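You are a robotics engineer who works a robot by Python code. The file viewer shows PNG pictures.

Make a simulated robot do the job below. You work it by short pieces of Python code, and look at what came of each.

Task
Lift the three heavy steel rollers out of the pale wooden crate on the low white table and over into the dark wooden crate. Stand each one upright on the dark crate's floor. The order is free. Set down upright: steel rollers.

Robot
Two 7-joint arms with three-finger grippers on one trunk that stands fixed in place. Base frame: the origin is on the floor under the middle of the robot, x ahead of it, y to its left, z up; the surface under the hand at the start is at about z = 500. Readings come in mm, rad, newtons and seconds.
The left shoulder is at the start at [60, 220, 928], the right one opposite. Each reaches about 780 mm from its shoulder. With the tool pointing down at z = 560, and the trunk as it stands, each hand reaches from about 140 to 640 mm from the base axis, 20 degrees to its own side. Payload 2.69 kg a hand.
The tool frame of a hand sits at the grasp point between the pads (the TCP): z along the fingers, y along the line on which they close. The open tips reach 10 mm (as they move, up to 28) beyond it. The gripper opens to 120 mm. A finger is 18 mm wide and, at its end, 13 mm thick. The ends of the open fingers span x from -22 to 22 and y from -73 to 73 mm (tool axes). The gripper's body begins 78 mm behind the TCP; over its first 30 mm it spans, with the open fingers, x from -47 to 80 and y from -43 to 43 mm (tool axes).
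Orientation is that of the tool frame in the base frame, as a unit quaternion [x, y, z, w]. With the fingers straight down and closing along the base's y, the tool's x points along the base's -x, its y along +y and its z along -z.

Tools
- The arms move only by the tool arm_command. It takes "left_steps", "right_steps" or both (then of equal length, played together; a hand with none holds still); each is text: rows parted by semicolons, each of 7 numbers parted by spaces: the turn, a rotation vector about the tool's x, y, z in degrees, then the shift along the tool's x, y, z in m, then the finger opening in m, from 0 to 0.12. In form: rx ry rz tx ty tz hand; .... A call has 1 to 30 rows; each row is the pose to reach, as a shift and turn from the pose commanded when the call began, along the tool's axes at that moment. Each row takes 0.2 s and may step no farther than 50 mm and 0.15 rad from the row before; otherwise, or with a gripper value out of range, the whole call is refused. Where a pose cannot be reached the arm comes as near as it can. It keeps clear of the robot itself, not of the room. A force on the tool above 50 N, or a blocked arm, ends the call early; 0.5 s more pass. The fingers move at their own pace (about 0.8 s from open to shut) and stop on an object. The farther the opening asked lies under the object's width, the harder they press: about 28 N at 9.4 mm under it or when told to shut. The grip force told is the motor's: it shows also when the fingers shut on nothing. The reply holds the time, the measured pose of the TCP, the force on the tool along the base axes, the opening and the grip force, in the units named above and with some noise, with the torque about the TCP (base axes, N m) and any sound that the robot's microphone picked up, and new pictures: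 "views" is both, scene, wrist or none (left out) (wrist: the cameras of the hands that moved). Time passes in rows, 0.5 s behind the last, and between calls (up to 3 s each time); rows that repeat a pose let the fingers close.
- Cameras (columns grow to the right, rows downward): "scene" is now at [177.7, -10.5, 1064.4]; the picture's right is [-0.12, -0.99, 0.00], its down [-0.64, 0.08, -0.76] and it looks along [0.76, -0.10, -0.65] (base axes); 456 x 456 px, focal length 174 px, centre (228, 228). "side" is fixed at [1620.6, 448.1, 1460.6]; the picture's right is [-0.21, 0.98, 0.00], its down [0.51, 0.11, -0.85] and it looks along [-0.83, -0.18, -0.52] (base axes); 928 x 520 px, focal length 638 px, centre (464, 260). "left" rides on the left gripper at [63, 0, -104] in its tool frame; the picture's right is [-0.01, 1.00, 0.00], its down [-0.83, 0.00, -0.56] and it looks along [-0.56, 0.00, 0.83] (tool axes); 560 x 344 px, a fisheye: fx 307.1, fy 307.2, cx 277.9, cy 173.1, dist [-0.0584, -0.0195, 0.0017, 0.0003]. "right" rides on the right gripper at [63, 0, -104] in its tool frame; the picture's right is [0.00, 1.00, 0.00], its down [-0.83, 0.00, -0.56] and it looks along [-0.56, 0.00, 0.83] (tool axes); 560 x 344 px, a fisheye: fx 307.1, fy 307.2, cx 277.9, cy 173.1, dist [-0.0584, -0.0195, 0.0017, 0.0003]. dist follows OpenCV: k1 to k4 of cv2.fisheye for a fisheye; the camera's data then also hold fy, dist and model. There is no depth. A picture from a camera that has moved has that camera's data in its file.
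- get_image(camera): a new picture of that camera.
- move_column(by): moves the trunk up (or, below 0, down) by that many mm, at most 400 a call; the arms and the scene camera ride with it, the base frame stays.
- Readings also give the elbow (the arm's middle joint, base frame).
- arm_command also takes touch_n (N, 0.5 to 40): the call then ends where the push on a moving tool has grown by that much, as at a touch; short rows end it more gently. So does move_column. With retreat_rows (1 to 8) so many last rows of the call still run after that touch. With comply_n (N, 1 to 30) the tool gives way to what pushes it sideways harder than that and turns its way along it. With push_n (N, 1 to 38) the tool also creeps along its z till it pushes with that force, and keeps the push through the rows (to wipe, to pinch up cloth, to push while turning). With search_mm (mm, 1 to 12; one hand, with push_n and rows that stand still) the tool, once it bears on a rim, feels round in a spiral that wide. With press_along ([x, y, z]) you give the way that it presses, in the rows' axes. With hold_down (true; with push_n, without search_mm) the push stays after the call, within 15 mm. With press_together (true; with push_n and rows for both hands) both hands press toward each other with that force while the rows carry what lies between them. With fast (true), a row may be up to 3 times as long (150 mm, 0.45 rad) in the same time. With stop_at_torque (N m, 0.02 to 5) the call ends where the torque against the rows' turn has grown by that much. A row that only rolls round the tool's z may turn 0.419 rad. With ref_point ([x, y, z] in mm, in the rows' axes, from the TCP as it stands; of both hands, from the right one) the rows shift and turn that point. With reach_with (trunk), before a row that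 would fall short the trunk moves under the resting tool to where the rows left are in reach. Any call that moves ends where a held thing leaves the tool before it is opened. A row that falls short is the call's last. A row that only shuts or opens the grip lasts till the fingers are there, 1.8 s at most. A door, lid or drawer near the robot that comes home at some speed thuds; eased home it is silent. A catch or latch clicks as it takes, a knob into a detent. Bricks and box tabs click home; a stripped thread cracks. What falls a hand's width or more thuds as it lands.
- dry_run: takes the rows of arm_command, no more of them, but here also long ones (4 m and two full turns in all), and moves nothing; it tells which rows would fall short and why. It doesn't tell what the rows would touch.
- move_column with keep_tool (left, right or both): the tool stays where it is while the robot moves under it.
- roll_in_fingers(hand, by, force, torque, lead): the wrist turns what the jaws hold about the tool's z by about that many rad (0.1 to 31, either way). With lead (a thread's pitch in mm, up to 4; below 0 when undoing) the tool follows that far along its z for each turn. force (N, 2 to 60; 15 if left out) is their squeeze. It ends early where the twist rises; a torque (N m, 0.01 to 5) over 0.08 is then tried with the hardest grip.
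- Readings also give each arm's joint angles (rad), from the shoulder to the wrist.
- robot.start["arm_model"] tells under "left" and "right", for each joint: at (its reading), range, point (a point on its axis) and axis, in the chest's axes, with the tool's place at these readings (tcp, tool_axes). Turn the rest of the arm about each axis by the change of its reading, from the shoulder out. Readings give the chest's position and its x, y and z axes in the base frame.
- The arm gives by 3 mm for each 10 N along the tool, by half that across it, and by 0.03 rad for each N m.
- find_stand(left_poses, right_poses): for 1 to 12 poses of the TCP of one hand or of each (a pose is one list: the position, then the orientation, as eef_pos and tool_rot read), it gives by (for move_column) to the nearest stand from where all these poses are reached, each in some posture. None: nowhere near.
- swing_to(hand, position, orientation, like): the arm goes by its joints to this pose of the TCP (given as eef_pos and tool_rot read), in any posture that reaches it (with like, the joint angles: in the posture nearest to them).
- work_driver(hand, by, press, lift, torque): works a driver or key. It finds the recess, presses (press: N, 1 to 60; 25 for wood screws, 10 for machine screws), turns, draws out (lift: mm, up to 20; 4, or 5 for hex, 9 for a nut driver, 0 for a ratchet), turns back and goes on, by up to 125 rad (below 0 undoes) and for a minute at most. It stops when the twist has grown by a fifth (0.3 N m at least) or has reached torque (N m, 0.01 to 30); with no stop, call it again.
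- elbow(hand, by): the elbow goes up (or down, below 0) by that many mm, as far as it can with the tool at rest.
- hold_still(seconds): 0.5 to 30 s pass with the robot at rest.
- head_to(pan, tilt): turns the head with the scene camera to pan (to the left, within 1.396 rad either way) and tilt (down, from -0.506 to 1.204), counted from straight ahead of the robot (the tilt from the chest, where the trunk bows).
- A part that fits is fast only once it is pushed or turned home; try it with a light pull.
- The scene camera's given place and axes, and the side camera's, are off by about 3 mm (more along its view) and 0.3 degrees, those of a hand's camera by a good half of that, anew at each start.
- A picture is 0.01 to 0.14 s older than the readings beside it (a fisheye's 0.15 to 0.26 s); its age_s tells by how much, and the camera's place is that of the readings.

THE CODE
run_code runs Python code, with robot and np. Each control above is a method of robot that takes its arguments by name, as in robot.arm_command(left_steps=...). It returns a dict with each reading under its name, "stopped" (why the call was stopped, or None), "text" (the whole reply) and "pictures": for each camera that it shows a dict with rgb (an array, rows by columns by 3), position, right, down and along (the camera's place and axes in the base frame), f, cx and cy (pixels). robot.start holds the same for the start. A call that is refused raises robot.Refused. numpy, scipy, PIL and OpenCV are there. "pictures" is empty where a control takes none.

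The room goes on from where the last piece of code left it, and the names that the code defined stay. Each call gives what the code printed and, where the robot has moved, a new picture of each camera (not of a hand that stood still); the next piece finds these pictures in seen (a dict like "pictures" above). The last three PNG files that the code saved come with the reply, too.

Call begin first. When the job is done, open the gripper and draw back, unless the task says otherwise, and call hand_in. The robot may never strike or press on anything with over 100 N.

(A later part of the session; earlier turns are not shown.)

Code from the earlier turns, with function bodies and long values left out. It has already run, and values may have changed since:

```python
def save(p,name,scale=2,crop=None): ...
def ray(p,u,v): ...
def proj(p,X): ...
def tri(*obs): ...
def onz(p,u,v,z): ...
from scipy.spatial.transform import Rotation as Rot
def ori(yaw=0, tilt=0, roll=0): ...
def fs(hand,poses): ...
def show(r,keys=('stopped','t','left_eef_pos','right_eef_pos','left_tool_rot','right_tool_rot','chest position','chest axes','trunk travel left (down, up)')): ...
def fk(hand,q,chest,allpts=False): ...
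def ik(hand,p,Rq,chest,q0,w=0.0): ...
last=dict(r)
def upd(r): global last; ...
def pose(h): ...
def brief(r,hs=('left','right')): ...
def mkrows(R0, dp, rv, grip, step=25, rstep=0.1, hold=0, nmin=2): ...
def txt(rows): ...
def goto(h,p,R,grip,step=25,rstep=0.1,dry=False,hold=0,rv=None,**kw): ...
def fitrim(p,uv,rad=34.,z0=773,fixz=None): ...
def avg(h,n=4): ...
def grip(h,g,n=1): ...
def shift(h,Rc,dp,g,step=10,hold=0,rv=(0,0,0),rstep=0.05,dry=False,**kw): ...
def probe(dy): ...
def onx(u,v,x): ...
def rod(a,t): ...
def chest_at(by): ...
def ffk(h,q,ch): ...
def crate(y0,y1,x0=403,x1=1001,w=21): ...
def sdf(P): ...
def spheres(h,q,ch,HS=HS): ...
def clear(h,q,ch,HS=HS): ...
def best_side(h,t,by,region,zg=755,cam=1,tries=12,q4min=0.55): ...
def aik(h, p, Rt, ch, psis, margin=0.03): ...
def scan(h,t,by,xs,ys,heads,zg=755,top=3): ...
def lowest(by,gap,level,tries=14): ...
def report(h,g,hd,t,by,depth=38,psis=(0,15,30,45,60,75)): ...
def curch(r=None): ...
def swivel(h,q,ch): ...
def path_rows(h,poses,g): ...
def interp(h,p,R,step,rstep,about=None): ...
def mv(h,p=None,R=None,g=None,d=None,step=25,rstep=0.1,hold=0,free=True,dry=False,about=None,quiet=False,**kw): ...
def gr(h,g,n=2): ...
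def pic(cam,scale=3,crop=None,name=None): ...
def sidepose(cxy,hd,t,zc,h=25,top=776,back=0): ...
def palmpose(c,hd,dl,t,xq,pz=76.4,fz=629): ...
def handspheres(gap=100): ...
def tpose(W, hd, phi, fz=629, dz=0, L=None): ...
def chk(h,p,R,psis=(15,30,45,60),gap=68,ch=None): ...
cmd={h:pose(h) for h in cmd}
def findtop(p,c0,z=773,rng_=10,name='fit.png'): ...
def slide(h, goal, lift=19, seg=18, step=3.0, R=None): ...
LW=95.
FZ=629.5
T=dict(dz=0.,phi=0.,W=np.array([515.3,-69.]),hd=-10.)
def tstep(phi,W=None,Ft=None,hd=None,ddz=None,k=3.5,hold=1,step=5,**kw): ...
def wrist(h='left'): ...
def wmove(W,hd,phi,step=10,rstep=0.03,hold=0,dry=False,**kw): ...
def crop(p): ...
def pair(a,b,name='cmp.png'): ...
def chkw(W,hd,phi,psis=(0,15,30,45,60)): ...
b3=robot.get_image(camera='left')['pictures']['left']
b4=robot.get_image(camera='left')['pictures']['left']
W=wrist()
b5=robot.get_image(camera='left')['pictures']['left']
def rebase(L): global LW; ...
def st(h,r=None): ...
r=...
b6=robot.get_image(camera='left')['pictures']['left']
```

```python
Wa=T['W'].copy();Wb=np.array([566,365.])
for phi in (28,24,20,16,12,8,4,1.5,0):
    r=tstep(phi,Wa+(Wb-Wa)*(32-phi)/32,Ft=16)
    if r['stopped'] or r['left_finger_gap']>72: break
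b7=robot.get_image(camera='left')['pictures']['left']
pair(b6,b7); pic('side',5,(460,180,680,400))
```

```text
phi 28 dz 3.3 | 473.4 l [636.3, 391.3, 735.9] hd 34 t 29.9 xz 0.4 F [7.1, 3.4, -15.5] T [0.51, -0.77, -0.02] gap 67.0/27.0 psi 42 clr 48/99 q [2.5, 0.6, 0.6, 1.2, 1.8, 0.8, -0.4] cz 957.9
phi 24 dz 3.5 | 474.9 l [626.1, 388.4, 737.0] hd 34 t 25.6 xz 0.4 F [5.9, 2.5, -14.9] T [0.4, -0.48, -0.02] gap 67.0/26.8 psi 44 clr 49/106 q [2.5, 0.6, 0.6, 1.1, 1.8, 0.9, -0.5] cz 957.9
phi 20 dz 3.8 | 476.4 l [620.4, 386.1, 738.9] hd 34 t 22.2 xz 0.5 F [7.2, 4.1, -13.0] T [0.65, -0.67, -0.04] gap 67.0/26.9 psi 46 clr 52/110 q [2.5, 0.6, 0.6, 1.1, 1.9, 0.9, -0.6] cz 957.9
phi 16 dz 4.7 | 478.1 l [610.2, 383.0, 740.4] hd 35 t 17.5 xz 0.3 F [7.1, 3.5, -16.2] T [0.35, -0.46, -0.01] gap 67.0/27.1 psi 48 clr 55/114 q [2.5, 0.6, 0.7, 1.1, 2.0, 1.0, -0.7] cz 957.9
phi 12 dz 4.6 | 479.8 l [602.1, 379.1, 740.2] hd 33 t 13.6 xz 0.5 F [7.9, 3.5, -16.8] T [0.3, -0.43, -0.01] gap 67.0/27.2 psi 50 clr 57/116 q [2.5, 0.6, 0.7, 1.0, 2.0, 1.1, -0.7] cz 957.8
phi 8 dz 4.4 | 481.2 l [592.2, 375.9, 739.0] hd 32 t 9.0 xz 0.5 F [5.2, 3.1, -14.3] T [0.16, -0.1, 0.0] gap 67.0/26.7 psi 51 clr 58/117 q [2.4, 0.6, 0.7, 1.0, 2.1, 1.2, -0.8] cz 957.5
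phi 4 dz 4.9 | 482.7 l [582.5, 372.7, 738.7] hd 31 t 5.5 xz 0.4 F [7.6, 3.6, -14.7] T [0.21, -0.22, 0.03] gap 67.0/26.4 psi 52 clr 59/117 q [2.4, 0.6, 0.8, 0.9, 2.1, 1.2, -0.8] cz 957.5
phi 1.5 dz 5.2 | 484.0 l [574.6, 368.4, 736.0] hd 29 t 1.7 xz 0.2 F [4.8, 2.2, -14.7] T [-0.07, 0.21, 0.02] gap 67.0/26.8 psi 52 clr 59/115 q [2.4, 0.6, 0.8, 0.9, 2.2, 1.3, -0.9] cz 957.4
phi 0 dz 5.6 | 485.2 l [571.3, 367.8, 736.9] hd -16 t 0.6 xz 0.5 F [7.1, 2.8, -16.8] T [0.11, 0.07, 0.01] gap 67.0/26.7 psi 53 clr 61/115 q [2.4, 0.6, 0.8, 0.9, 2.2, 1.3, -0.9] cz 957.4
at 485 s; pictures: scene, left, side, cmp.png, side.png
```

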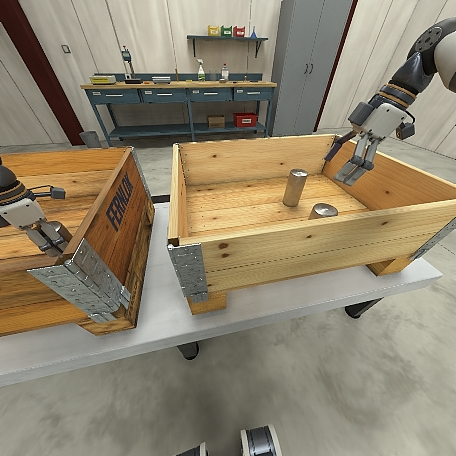

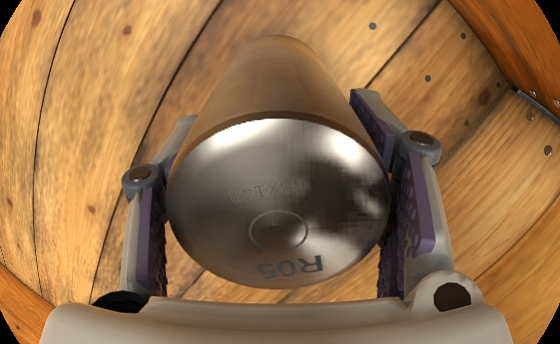

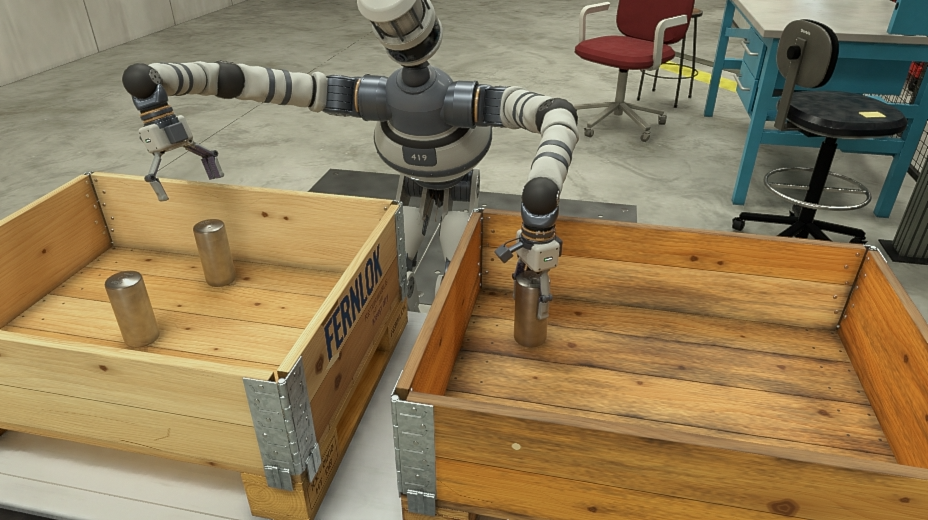

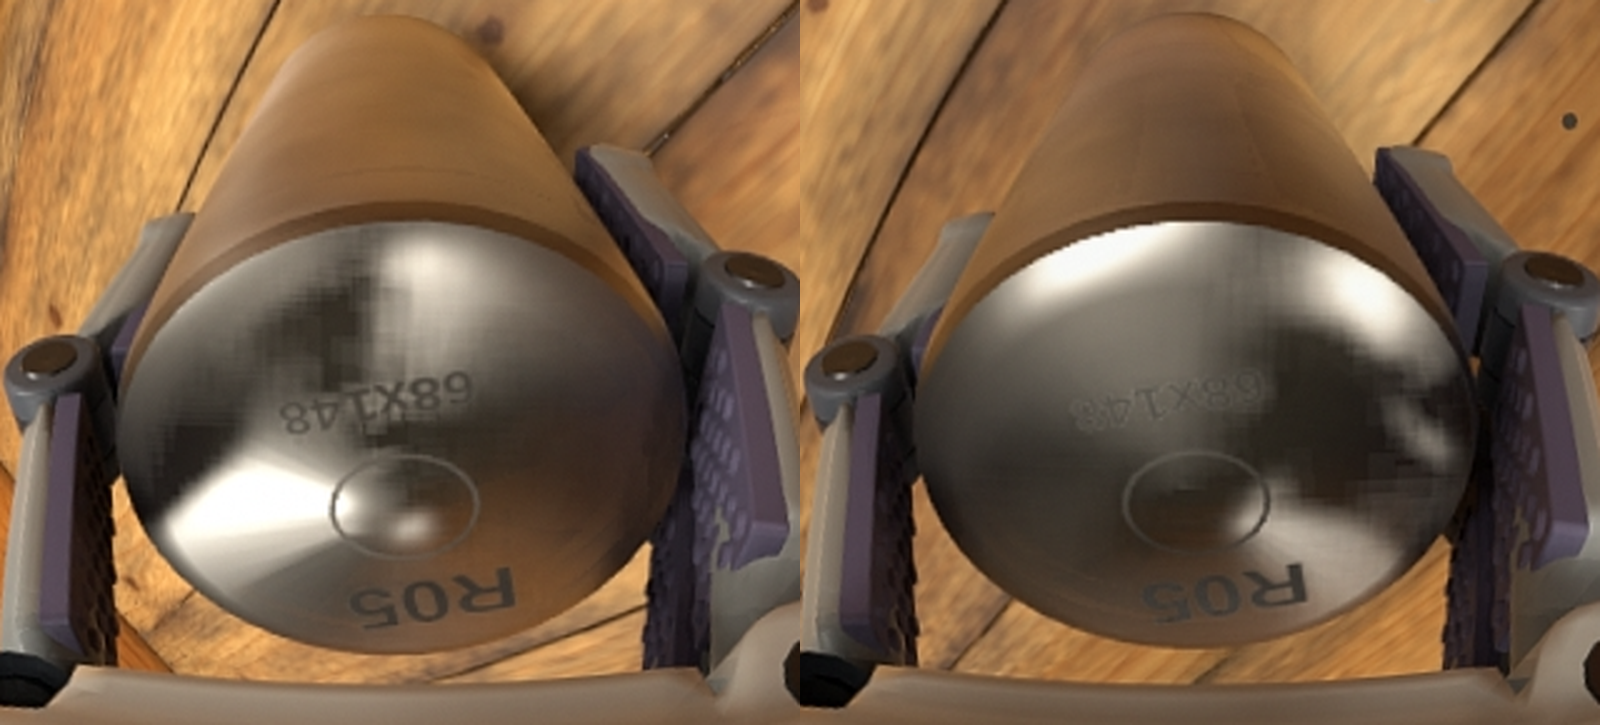

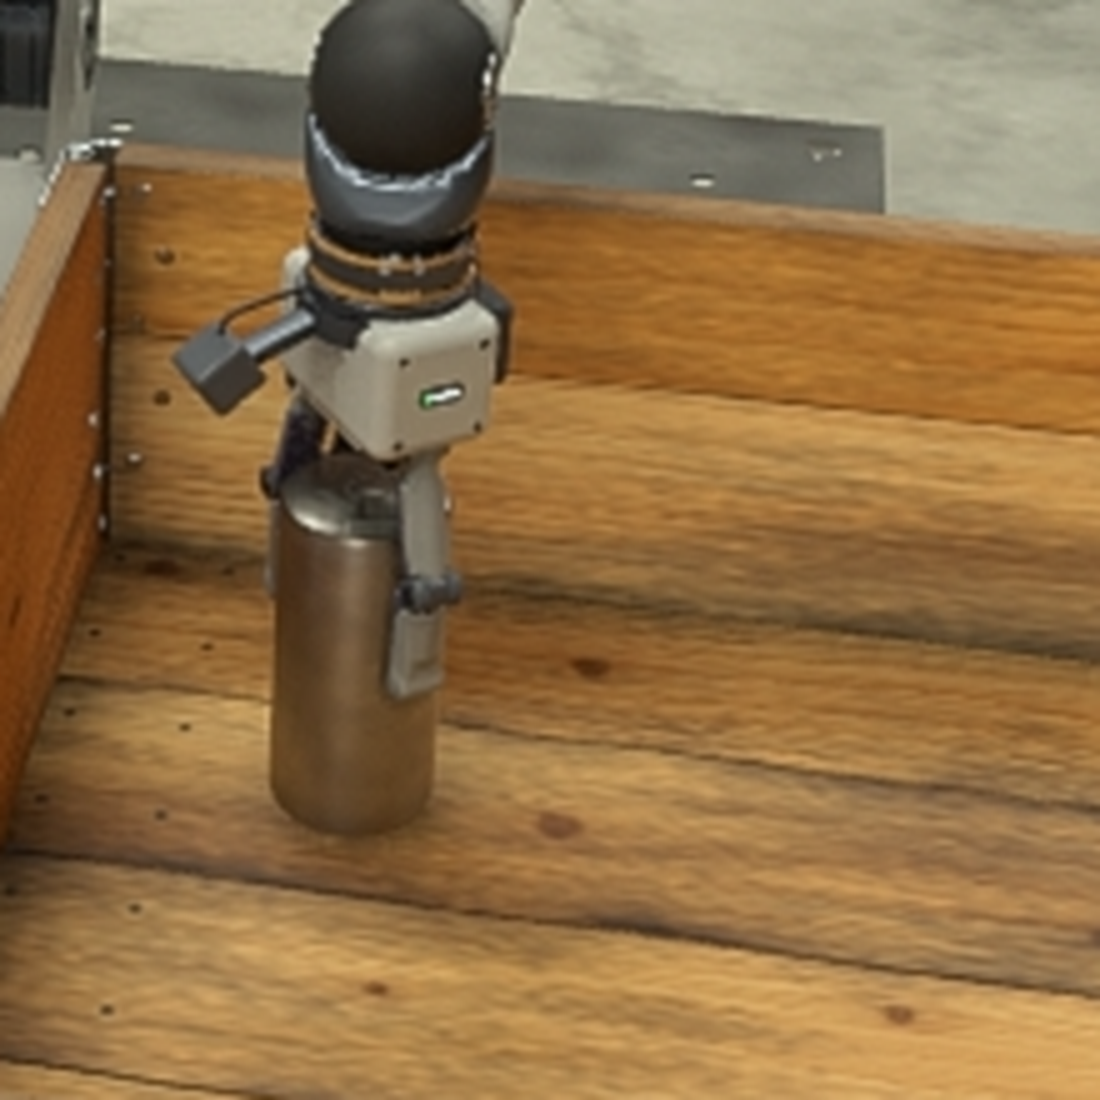

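```python
def slide(h,goal,lift=19,seg=22,step=3.5,R=None,pre=7.5):
    r=mv(h,d=(0,0,pre),step=2,hold=1,free=False)
    p0,R0=cmd[h]; goal=np.array(goal,float); e=goal-np.array(r[h+'_eef_pos'][:2]); e/=np.linalg.norm(e); dd=goal+3*e-p0[:2]
    n=int(np.ceil(np.linalg.norm(dd)/seg)); rv=np.zeros(3) if R is None else (R0.inv()*R).as_rotvec()
    for i in range(n):
        dz=np.clip((lift+r[h+'_contact_force'][2])/4.,-2,2)
        r=mv(h,d=np.r_[dd/n,dz],R=cmd[h][1]*Rot.from_rotvec(rv/n),step=step,rstep=0.03,hold=1,free=False)
        if r['stopped'] or np.linalg.norm(r[h+'_contact_force'][:2])>15 or 'out of reach' in r['text']: print('ABORT'); return False
    mv(h,d=np.r_[-3*e,r[h+'_contact_force'][2]/2.8],step=2,hold=1,free=False); return True
if slide('left',(502,528),pre=1,lift=18):
    gr('left',0.086)
    mv('left',d=(0,0,75),step=10,hold=1)
    c1=findtop(robot.get_image(camera='left')['pictures']['left'],(502,528),z=774)
```

```text
486.1 l [571.2, 367.8, 736.9] hd -16 t 0.6 xz 0.5 F [6.5, 2.4, -17.7] T [0.08, 0.11, 0.02] gap 67.0/27.4 psi 53 clr 60/114 q [2.4, 0.6, 0.8, 0.9, 2.2, 1.3, -0.9] cz 957.4
488.0 l [562.7, 380.9, 737.8] hd -37 t 0.7 xz 0.7 F [2.2, -6.8, -17.3] T [-0.03, 0.06, -0.02] gap 67.0/27.6 psi 53 clr 74/114 q [2.4, 0.6, 0.8, 0.9, 2.2, 1.3, -0.9] cz 957.8
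489.9 l [555.9, 400.0, 736.1] hd -35 t 0.8 xz 0.8 F [1.1, -7.5, -15.8] T [-0.04, -0.14, 0.02] gap 67.0/27.1 psi 54 clr 75/112 q [2.4, 0.7, 0.8, 0.9, 2.2, 1.3, -0.9] cz 957.8
491.9 l [549.5, 418.3, 738.0] hd -21 t 1.0 xz 0.9 F [4.2, -7.3, -15.8] T [-0.03, -0.04, 0.01] gap 67.0/27.1 psi 55 clr 67/110 q [2.4, 0.7, 0.8, 0.9, 2.1, 1.3, -0.9] cz 957.8
493.7 l [540.8, 436.5, 738.1] hd -21 t 1.0 xz 0.9 F [3.3, -6.5, -16.4] T [-0.15, 0.03, 0.0] gap 67.0/26.7 psi 55 clr 61/109 q [2.4, 0.8, 0.8, 0.9, 2.1, 1.3, -1.0] cz 957.8
495.7 l [533.9, 454.1, 738.5] hd -22 t 1.2 xz 1.0 F [2.4, -6.6, -13.2] T [-0.22, 0.19, 0.04] gap 67.0/26.9 psi 56 clr 53/106 q [2.4, 0.8, 0.8, 0.9, 2.1, 1.3, -1.0] cz 957.8
497.6 l [526.6, 473.3, 738.8] hd -27 t 1.1 xz 1.0 F [3.4, -9.3, -14.6] T [-0.1, -0.06, -0.02] gap 67.0/27.0 psi 57 clr 46/105 q [2.4, 0.8, 0.8, 0.9, 2.1, 1.3, -1.1] cz 957.8
499.5 l [519.0, 491.2, 740.6] hd -27 t 0.9 xz 0.8 F [2.6, -7.4, -15.7] T [-0.15, 0.03, -0.02] gap 67.0/26.8 psi 57 clr 39/104 q [2.4, 0.9, 0.8, 0.8, 2.1, 1.3, -1.1] cz 957.8
501.4 l [512.5, 511.8, 740.7] hd -27 t 0.8 xz 0.7 F [3.4, -5.3, -18.0] T [-0.07, 0.01, 0.01] gap 67.0/26.5 psi 57 clr 31/102 q [2.4, 0.9, 0.8, 0.8, 2.1, 1.4, -1.2] cz 957.8
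503.3 l [504.4, 527.9, 739.8] hd -40 t 1.1 xz 1.0 F [2.9, -9.0, -14.3] T [-0.05, -0.02, -0.02] gap 67.0/26.0 psi 57 clr 24/102 q [2.4, 0.9, 0.8, 0.8, 2.1, 1.4, -1.2] cz 958.6
504.6 l [504.4, 527.6, 739.8] hd -34 t 0.9 xz 0.9 F [2.2, 2.4, 1.3] T [-0.21, 0.14, -0.07] gap 67.0/26.8 psi 57 clr 25/102 q [2.4, 0.9, 0.8, 0.8, 2.1, 1.4, -1.2] cz 958.9
506.7 l [503.6, 526.8, 742.8] hd 14 t 1.2 xz 0.4 F [-0.5, -0.1, -0.2] T [0.01, 0.0, -0.05] gap 86.5/0.1 psi 58 clr 16/103 q [2.4, 0.9, 0.8, 0.8, 2.1, 1.4, -1.2] cz 958.8
509.1 l [505.5, 527.8, 806.9] hd -134 t 1.2 xz 0.2 F [0.0, 0.4, 1.0] T [0.0, -0.02, 0.0] gap 86.5/0.1 psi 59 clr 18/155 q [2.5, 0.8, 0.8, 0.5, 2.1, 1.6, -1.3] cz 958.7
top [510. 524.] 0.25
at 509 s; pictures: scene, left, side, fit.png
```

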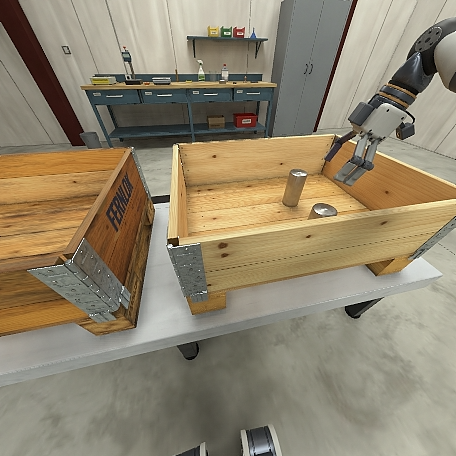

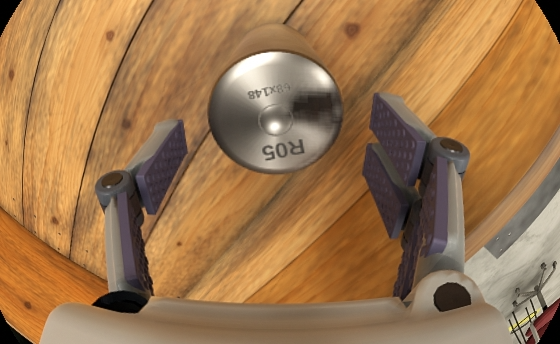

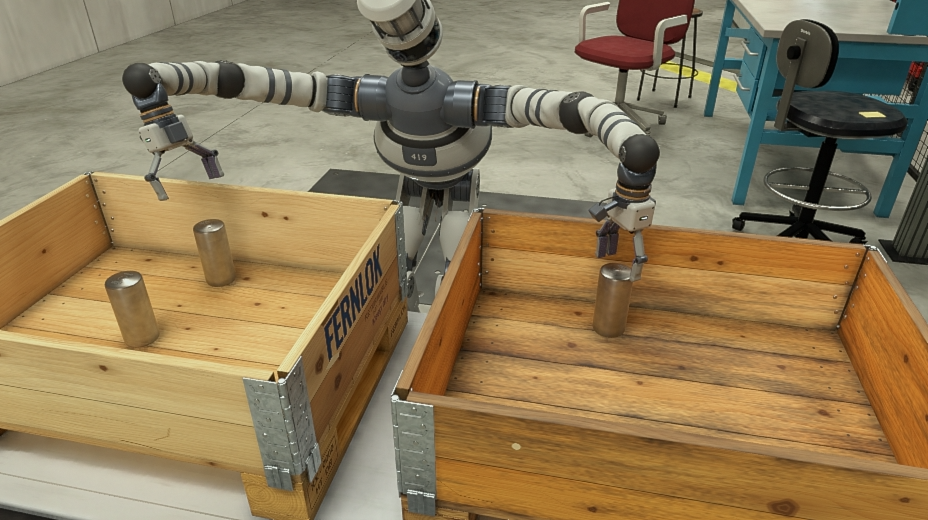

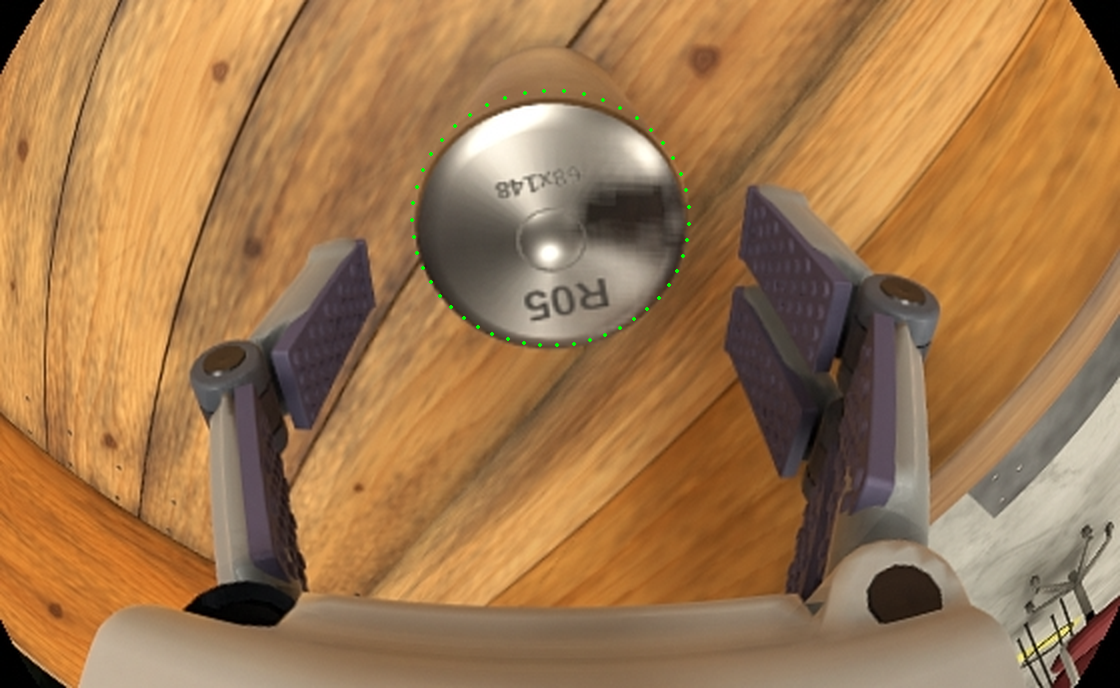

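```python
mv('left',(520,480,840),ori(35,8,-90),step=12)
mv('left',(620,380,930),ori(25,45,-90),step=20,rstep=0.07)
mv('left',(680,280,970),ori(10,65,-90),step=20,rstep=0.07)
mv('right',(510,-376,880),ori(0,0,-90),0.088,step=15)
mv('right',(509,-375,812),step=15,hold=2)
c=findtop(robot.get_image(camera='right')['pictures']['right'],(509,-375))
```

```text
510.9 l [517.6, 480.6, 839.8] hd 35 t 8.1 xz 0.1 F [-0.9, 0.5, -0.4] T [0.0, 0.0, 0.0] gap 86.5/0.1 psi 65 clr 37/188 q [2.7, 0.9, 0.7, 1.1, 2.0, 1.4, -1.0] cz 958.7
513.8 l [619.5, 380.1, 930.4] hd 25 t 45.1 xz -0.1 F [0.2, 0.0, -0.6] T [-0.05, 0.0, 0.01] gap 86.5/0.1 psi 75 clr 125/208 q [2.7, 0.9, 1.1, 1.5, 1.3, 1.2, -0.5] cz 959.7
516.0 l [678.7, 281.1, 970.1] hd 10 t 64.9 xz 0.2 F [-0.1, -0.4, -0.4] T [-0.01, -0.04, -0.03] gap 86.5/0.0 psi 71 clr 84/195 q [2.6, 0.7, 1.1, 1.5, 0.9, 0.9, -0.3] cz 959.7
517.8 r [509.4, -375.0, 878.1] hd -72 t 0.3 xz 0.2 F [0.5, 0.1, -0.5] T [0.0, 0.01, -0.01] gap 87.6/0.1 psi 81 clr 36/204 q [2.6, 0.8, 1.2, 1.2, -1.3, -1.7, -1.3] cz 959.7
519.8 r [506.5, -376.6, 811.9] hd -135 t 0.1 xz 0.1 F [-0.5, -1.2, -0.2] T [-0.02, -0.05, -0.02] gap 87.6/0.1 psi 79 clr 17/156 q [2.5, 0.9, 1.2, 1.3, -1.3, -1.6, -1.3] cz 956.1
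top [ 508.5 -375. ] 0.243
at 520 s; pictures: scene, right, left, side, fit.png
```

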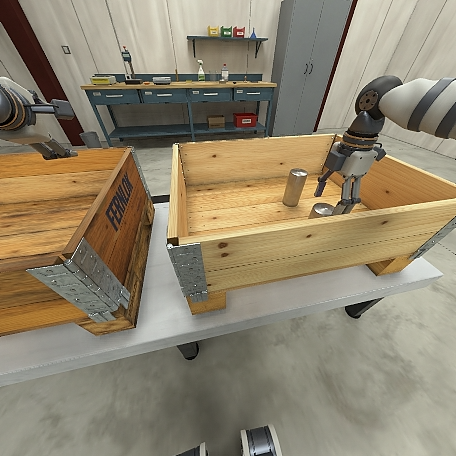

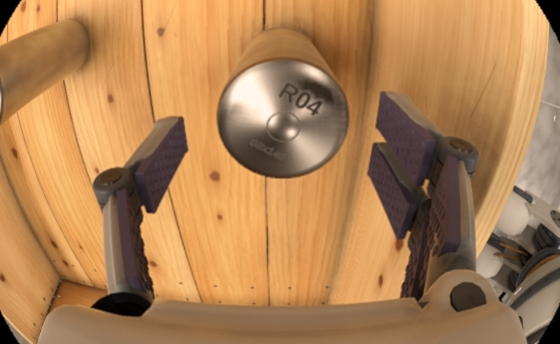

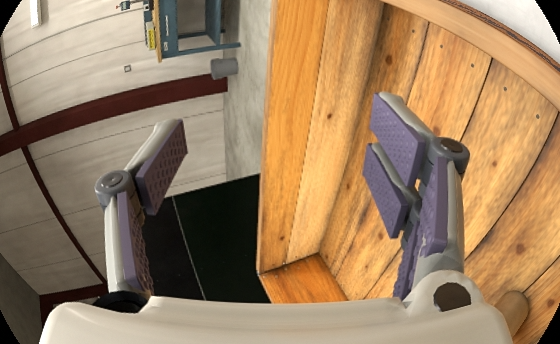

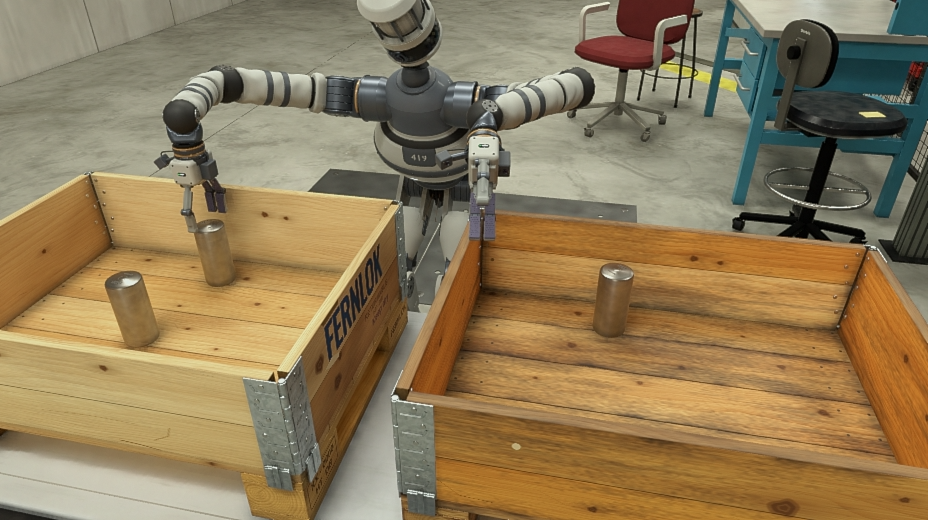

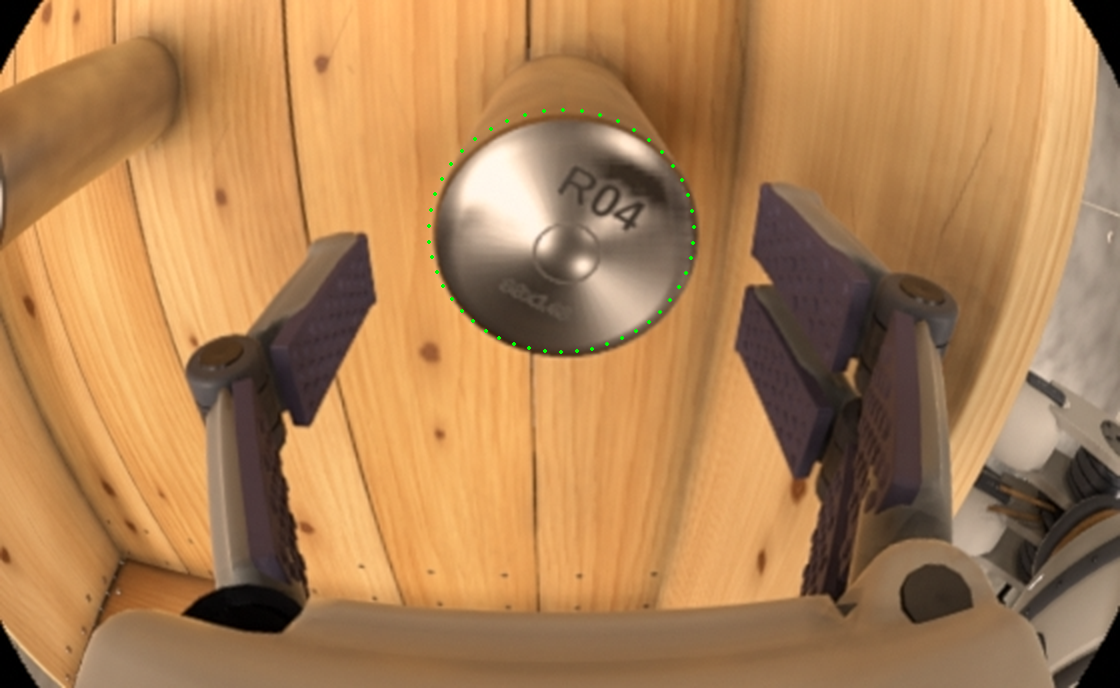

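```python
mv('right',(507.5,-374,730),step=10,touch_n=6,g=0.088)
gr('right',0.0)
if slide('right',(515,-70),seg=28,step=4):
    gr('right',0.088)
    mv('right',d=(0,0,82),step=12,hold=1)
    c=findtop(robot.get_image(camera='right')['pictures']['right'],(515,-70))
```

```text
524.5 r [505.4, -372.4, 729.6] hd -90 t 0.2 xz 0.2 F [-0.7, -0.6, -0.9] T [-0.02, -0.09, -0.03] gap 87.6/0.0 psi 74 clr 16/89 q [2.4, 0.9, 1.1, 1.3, -1.4, -1.4, -1.2] cz 952.8
525.9 r [505.9, -372.8, 729.5] hd -135 t 0.2 xz 0.2 F [-4.5, 0.5, 3.1] T [-0.03, -0.02, 0.04] gap 67.3/27.9 psi 74 clr 25/90 q [2.4, 0.9, 1.1, 1.3, -1.3, -1.4, -1.2] cz 952.8
527.4 r [505.9, -372.8, 729.5] hd -135 t 0.2 xz 0.2 F [-1.1, 2.1, -13.7] T [0.06, -0.17, -0.04] gap 67.3/27.7 psi 74 clr 25/90 q [2.4, 0.9, 1.1, 1.3, -1.3, -1.4, -1.2] cz 952.9
529.6 r [507.2, -350.3, 731.3] hd -109 t 0.8 xz 0.7 F [-3.1, -10.7, -12.4] T [-0.22, -0.09, -0.03] gap 66.8/26.4 psi 73 clr 26/92 q [2.4, 0.9, 1.1, 1.4, -1.3, -1.4, -1.1] cz 952.8
531.7 r [507.7, -322.9, 731.5] hd -109 t 0.8 xz 0.7 F [-0.3, -9.0, -14.1] T [-0.13, -0.18, -0.04] gap 66.8/26.8 psi 73 clr 26/94 q [2.4, 0.8, 1.1, 1.4, -1.3, -1.4, -1.1] cz 952.8
533.9 r [508.5, -293.4, 733.5] hd -119 t 0.8 xz 0.7 F [-0.3, -7.6, -15.1] T [-0.19, -0.13, -0.06] gap 66.8/26.1 psi 73 clr 29/96 q [2.4, 0.8, 1.1, 1.4, -1.4, -1.4, -1.0] cz 956.3
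536.0 r [510.7, -267.4, 733.8] hd -127 t 0.8 xz 0.6 F [0.6, -8.4, -14.0] T [-0.11, -0.01, 0.03] gap 66.8/26.4 psi 73 clr 29/98 q [2.4, 0.8, 1.1, 1.5, -1.3, -1.4, -0.9] cz 956.3
538.2 r [511.5, -238.4, 735.6] hd -135 t 0.7 xz 0.5 F [1.0, -7.3, -13.2] T [-0.09, 0.1, -0.01] gap 66.8/26.0 psi 71 clr 31/102 q [2.4, 0.7, 1.1, 1.5, -1.3, -1.4, -0.9] cz 956.3
540.3 r [511.7, -209.7, 736.2] hd -135 t 0.7 xz 0.5 F [-1.6, -6.1, -16.2] T [0.01, -0.1, -0.01] gap 66.8/25.9 psi 71 clr 30/103 q [2.4, 0.6, 1.2, 1.5, -1.3, -1.4, -0.8] cz 949.8
542.4 r [512.5, -180.6, 738.2] hd -135 t 0.7 xz 0.5 F [-0.5, -6.3, -15.0] T [-0.12, 0.03, 0.03] gap 66.8/25.7 psi 70 clr 32/107 q [2.4, 0.6, 1.2, 1.4, -1.3, -1.4, -0.8] cz 949.8
544.5 r [513.4, -154.1, 738.9] hd -135 t 0.7 xz 0.5 F [-0.7, -7.1, -17.2] T [-0.03, -0.11, -0.04] gap 66.8/25.9 psi 69 clr 32/108 q [2.4, 0.5, 1.2, 1.4, -1.3, -1.4, -0.7] cz 949.8
546.6 r [515.5, -127.1, 739.4] hd -128 t 0.9 xz 0.7 F [-1.0, -9.0, -14.7] T [-0.1, -0.07, -0.04] gap 66.8/25.6 psi 70 clr 32/109 q [2.3, 0.4, 1.2, 1.4, -1.3, -1.4, -0.7] cz 955.1
548.8 r [514.8, -98.7, 740.6] hd -126 t 0.7 xz 0.6 F [-1.0, -8.8, -14.5] T [-0.13, -0.05, -0.06] gap 66.8/25.6 psi 69 clr 33/110 q [2.3, 0.3, 1.2, 1.3, -1.3, -1.4, -0.6] cz 955.1
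550.9 r [516.2, -70.7, 740.4] hd -145 t 0.7 xz 0.4 F [-0.1, -8.2, -14.8] T [-0.02, -0.08, -0.05] gap 66.8/26.1 psi 68 clr 34/113 q [2.3, 0.3, 1.2, 1.3, -1.2, -1.4, -0.6] cz 955.1
552.4 r [516.2, -70.7, 740.4] hd -157 t 0.6 xz 0.2 F [2.7, -4.3, -4.0] T [-0.11, 0.23, -0.03] gap 66.8/25.7 psi 68 clr 34/112 q [2.3, 0.3, 1.2, 1.3, -1.2, -1.4, -0.6] cz 955.2
553.8 r [516.2, -70.7, 740.3] hd -157 t 0.6 xz 0.2 F [-0.3, 0.4, 0.2] T [0.02, 0.0, 0.02] gap 87.8/0.0 psi 68 clr 23/110 q [2.3, 0.3, 1.2, 1.3, -1.2, -1.4, -0.6] cz 953.7
556.0 r [516.2, -71.0, 825.4] hd 180 t 0.3 xz 0.0 F [0.7, -0.4, 0.4] T [-0.02, 0.0, 0.02] gap 87.8/0.0 psi 69 clr 31/174 q [2.5, 0.2, 1.3, 1.2, -1.1, -1.5, -0.7] cz 955.0
top [516.6 -75.9] 0.241
at 556 s; pictures: scene, right, side, fit.png
```

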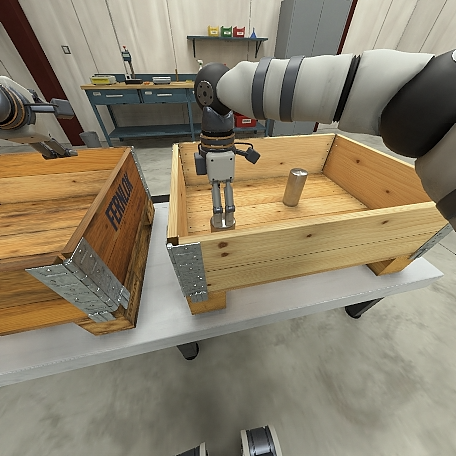

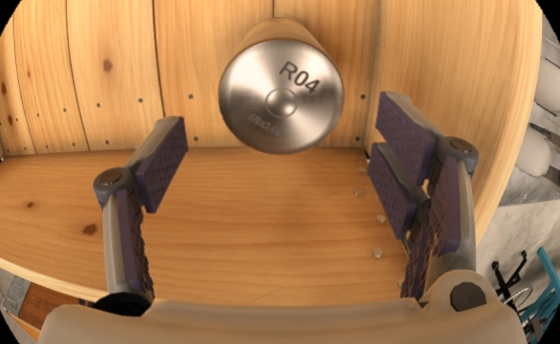

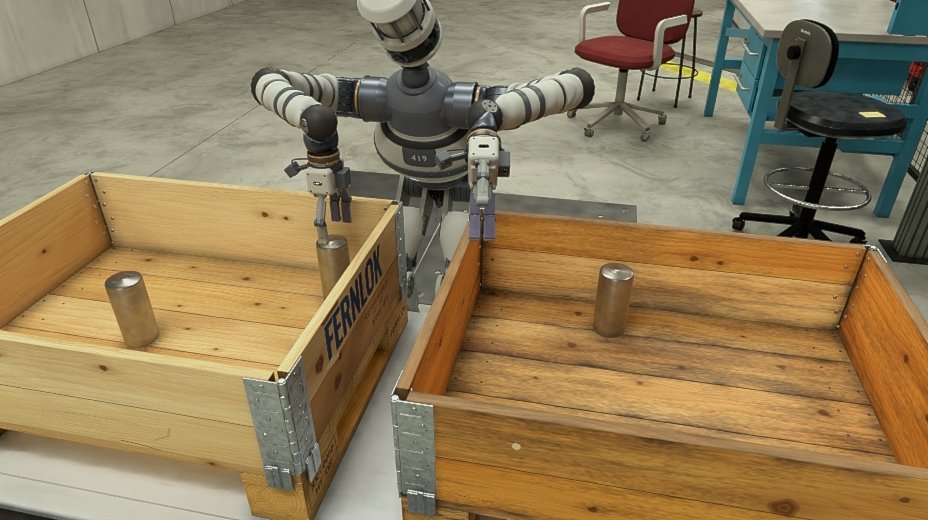

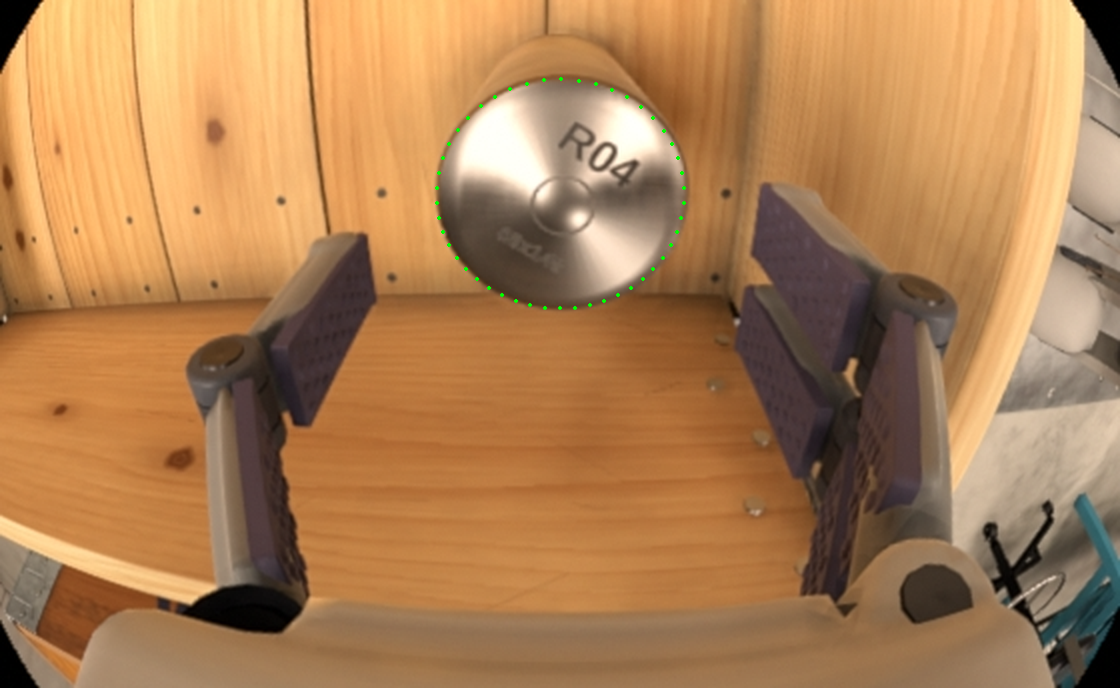

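```python
import inspect
print(mv('right',(515,-130,900)) is None)
st('right')
mv('right',(535,-375,895),ori(70,20,0),g=0.12)
st('right'); st('left')
```

```text
557.7 r [516.4, -128.7, 898.3] hd 180 t 0.3 xz 0.0 F [0.1, 0.0, 0.4] T [0.0, 0.02, -0.02] gap 87.8/0.0 psi 70 clr 56/216 q [2.6, 0.4, 1.3, 1.2, -1.1, -1.7, -0.8] cz 955.0
False
557.7 r [516.4, -128.7, 898.3] hd 180 t 0.3 xz 0.0 F [0.1, 0.0, 0.4] T [0.0, 0.02, -0.02] gap 87.8/0.0 psi 70 clr 56/216 q [2.6, 0.4, 1.3, 1.2, -1.1, -1.7, -0.8] cz 955.0
560.6 r [536.5, -376.3, 894.4] hd 70 t 19.7 xz -19.7 F [-0.4, -0.7, 0.6] T [0.03, -0.01, -0.02] gap 119.8/0.2 psi 85 clr 54/195 q [2.6, 0.8, 1.2, 0.9, -1.0, -1.7, -1.2] cz 952.7
560.6 r [536.5, -376.3, 894.4] hd 70 t 19.7 xz -19.7 F [-0.4, -0.7, 0.6] T [0.03, -0.01, -0.02] gap 119.8/0.2 psi 85 clr 54/195 q [2.6, 0.8, 1.2, 0.9, -1.0, -1.7, -1.2] cz 952.7
560.6 l [680.8, 280.9, 970.5] hd 10 t 64.9 xz 0.5 F [0.4, 0.8, 0.2] T [0.01, 0.0, 0.02] gap 86.5/0.1 psi 71 clr 83/193 q [2.7, 0.7, 1.1, 1.5, 1.0, 0.9, -0.3] cz 952.7
at 561 s; pictures: scene, right, side
```

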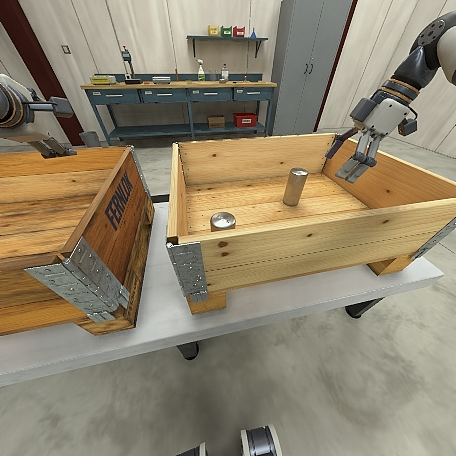

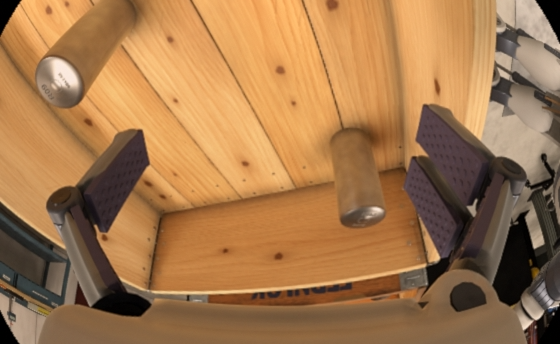

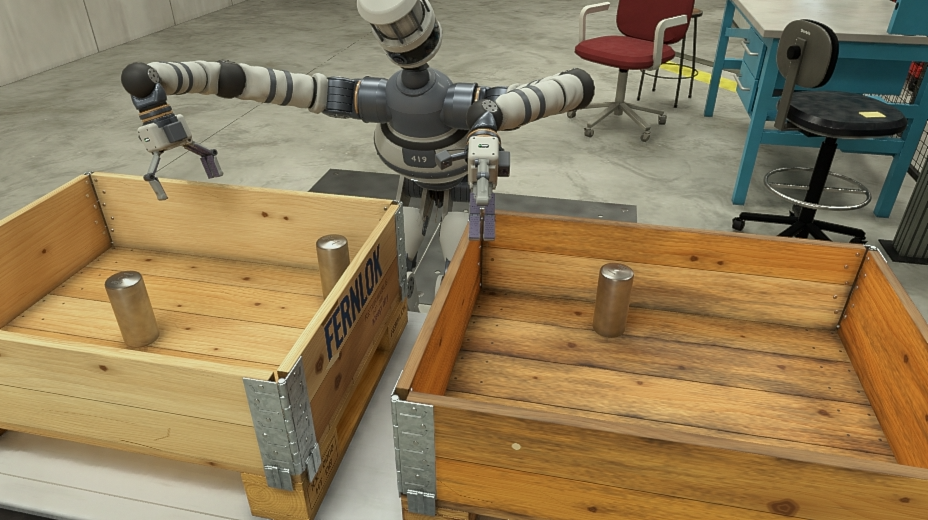

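```python
res=[]
for (x,y,z) in [(470,285,755),(500,290,755),(470,320,755)]:
    for hd in (20,50,80):
        for t in (0,20,40):
            for roll in (-90,0,90,180):
                R=ori(hd,t,roll)
                s=aik('right',np.array((x,y,z),float),R.as_matrix(),curch(),np.radians((0,20,40,60,80,100)),margin=0.0)
                if s:
                    HSg=handspheres(68); n=len(HSg)
                    b=max((clear('right',q,curch(),HSg).min(),round(np.degrees(psi))) for psi,q in s)
                    res.append((round(b[0]),x,y,z,hd,t,roll,b[1]))
res.sort(reverse=True); print(len(res),res[:10])
for hd,t in ((50,0),(50,20),(50,40),(80,30)):
    for roll in (-90,90,180):
        try:
            r=robot.find_stand(right_poses=[[470,285,755]+ori(hd,t,roll).as_quat().tolist()])
            print(hd,t,roll,r['text'][:160].replace('\n',' '))
        except Exception as e: print(hd,t,roll,'ERR',e)
```

```text
8 [(-17, 470, 285, 755, 80, 40, 180, 100), (-17, 470, 285, 755, 80, 40, 0, 100), (-18, 470, 285, 755, 50, 40, 90, 80), (-18, 470, 285, 755, 50, 40, -90, 80), (-19, 470, 285, 755, 80, 40, 90, 60), (-20, 470, 285, 755, 80, 40, -90, 100), (-20, 470, 285, 755, 50, 40, 180, 80), (-20, 470, 285, 755, 50, 40, 0, 80)]
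50 0 -90 by: None
50 0 90 by: None
50 0 180 by: None
50 20 -90 by: None
50 20 90 by: None
50 20 180 by: None
50 40 -90 by: 0.0
50 40 90 by: None
50 40 180 by: None
80 30 -90 by: None
80 30 90 by: None
80 30 180 by: None
at 561 s; pictures: scene, side
```

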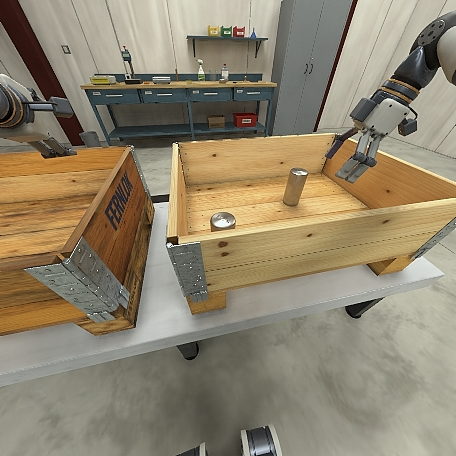

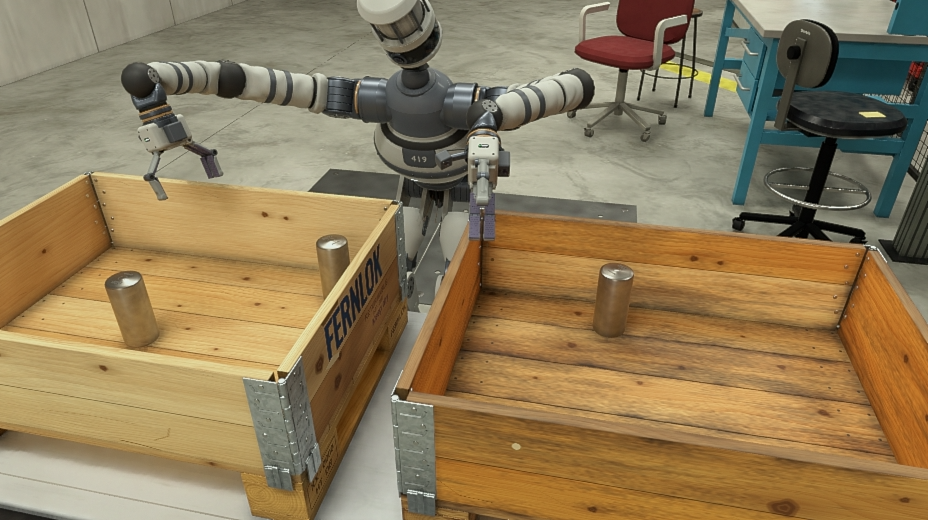

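```python
mv('left',(665,-20,930),ori(-10,55,-90),g=0.088)
mv('left',(575,-65,865),ori(-10,25,-90),step=20,rstep=0.08)
mv('left',(516.6,-75.9,812),ori(-10,0,-90),step=12,rstep=0.06,hold=2)
c=findtop(robot.get_image(camera='left')['pictures']['left'],(516.6,-75.9),z=774)
```

```text
564.0 l [664.6, -20.3, 929.8] hd -10 t 54.7 xz -0.2 F [-0.4, -0.3, -0.8] T [-0.02, -0.02, 0.0] gap 87.8/0.1 psi 62 clr 49/189 q [2.5, 0.1, 1.2, 1.2, 1.2, 0.9, -0.4] cz 952.7
566.2 l [573.7, -66.6, 865.0] hd -10 t 25.3 xz 0.1 F [-1.3, -0.1, -0.2] T [0.01, 0.01, 0.0] gap 87.8/0.1 psi 67 clr 65/187 q [2.5, -0.1, 1.4, 1.0, 1.7, 1.3, -0.6] cz 952.7
568.9 l [516.4, -73.9, 813.3] hd -140 t 0.1 xz 0.1 F [0.1, 0.1, 0.0] T [-0.02, -0.01, 0.02] gap 87.8/0.1 psi 73 clr 24/142 q [2.3, -0.3, 1.4, 0.6, 1.9, 1.6, -0.9] cz 952.7
top [517.9 -76.5] 0.241
at 569 s; pictures: scene, left, side, fit.png
```

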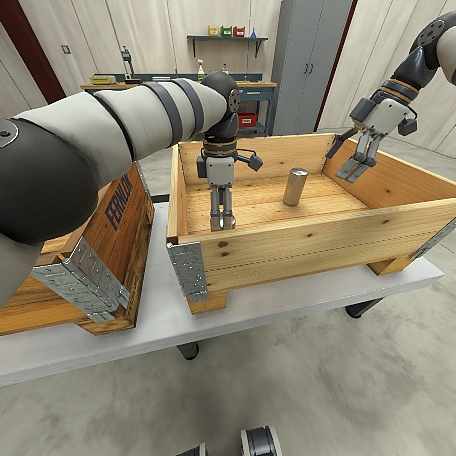

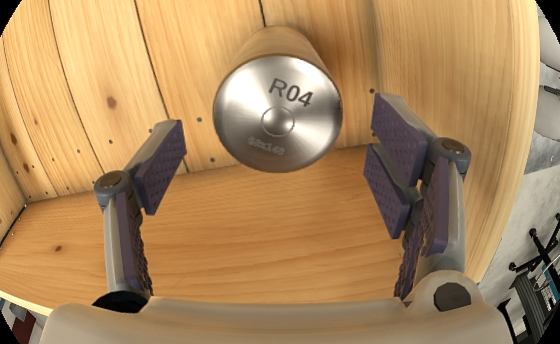

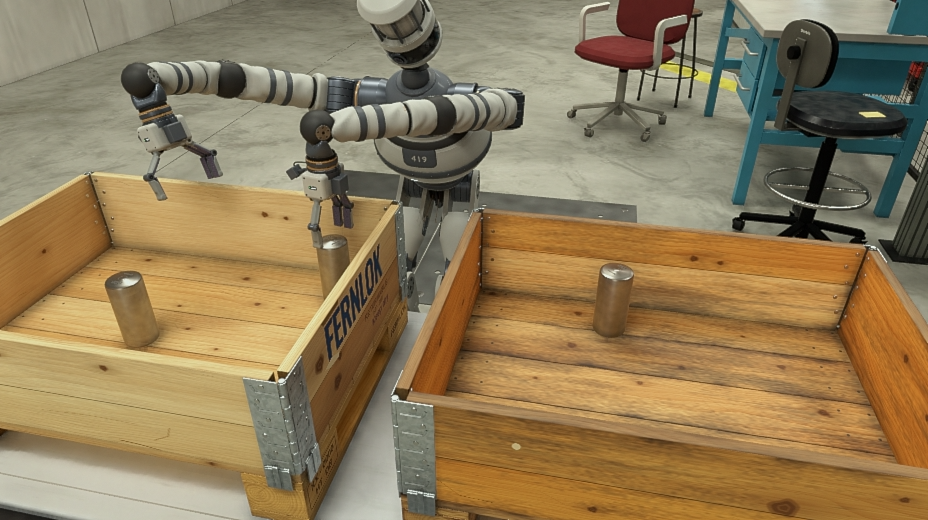

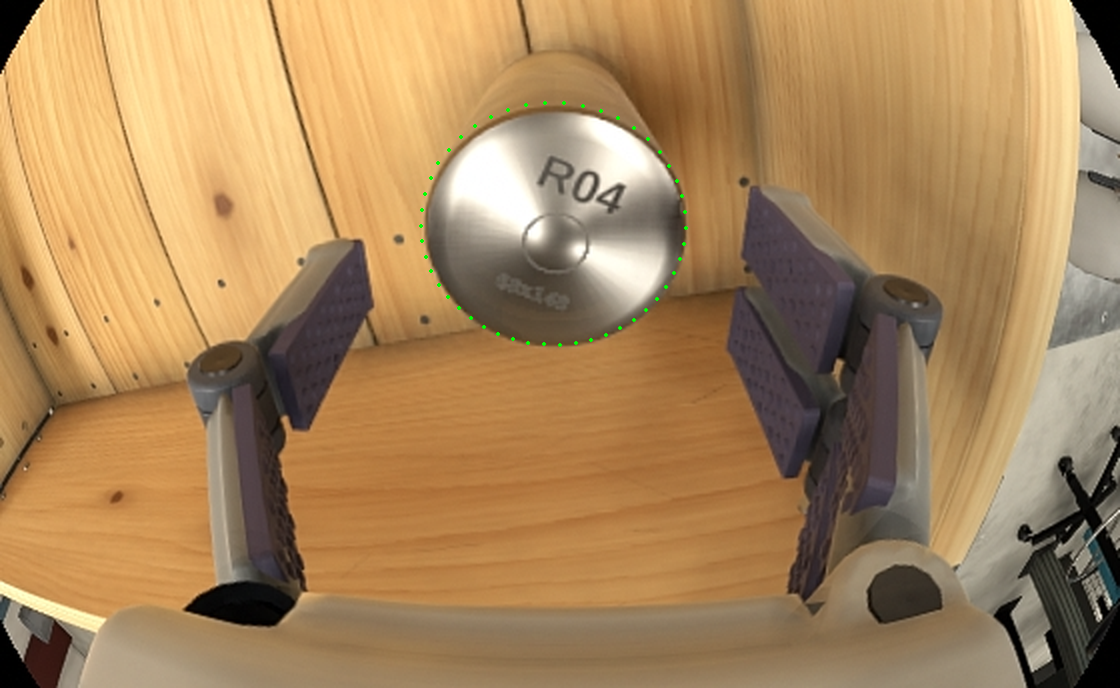

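```python
mv('left',(c[0],c[1]+0.5,800),step=6,hold=1)
mv('left',(c[0],c[1]+0.5,724),step=10,touch_n=6,g=0.088)
r=upd(robot.elbow(hand='left',by=70)); st('left')
mv('left',(c[0],c[1]+0.5,724),ori(-10,0,-90),step=3,hold=2)
```

```text
570.2 l [517.9, -74.5, 800.9] hd 130 t 0.1 xz -0.1 F [-1.1, 0.7, -0.4] T [-0.02, -0.01, 0.01] gap 87.8/0.0 psi 73 clr 26/134 q [2.3, -0.3, 1.4, 0.6, 1.9, 1.6, -0.9] cz 952.7
573.9 l [520.1, -76.1, 724.6] hd 130 t 0.1 xz -0.1 F [-0.1, -0.2, 0.2] T [-0.01, 0.02, 0.0] gap 87.8/0.0 psi 74 clr 26/82 q [2.2, -0.3, 1.3, 0.7, 1.8, 1.5, -0.9] cz 952.7
575.0 l [519.0, -77.8, 723.3] hd -140 t 0.1 xz 0.1 F [-0.4, -0.2, -0.3] T [0.02, 0.0, 0.02] gap 87.8/0.2 psi 48 clr 26/95 q [2.3, -0.3, 0.9, 0.7, 2.3, 1.3, -0.9] cz 952.6
  >> left hand out of reach, approached as far as the arm can: row 1
576.1 l [518.2, -75.6, 722.9] hd -95 t 0.2 xz 0.2 F [0.2, 0.5, 0.1] T [0.02, 0.02, 0.01] gap 87.8/0.1 psi 48 clr 25/94 q [2.3, -0.3, 0.9, 0.7, 2.3, 1.3, -0.9] cz 952.5
at 576 s; pictures: scene, left, side
```

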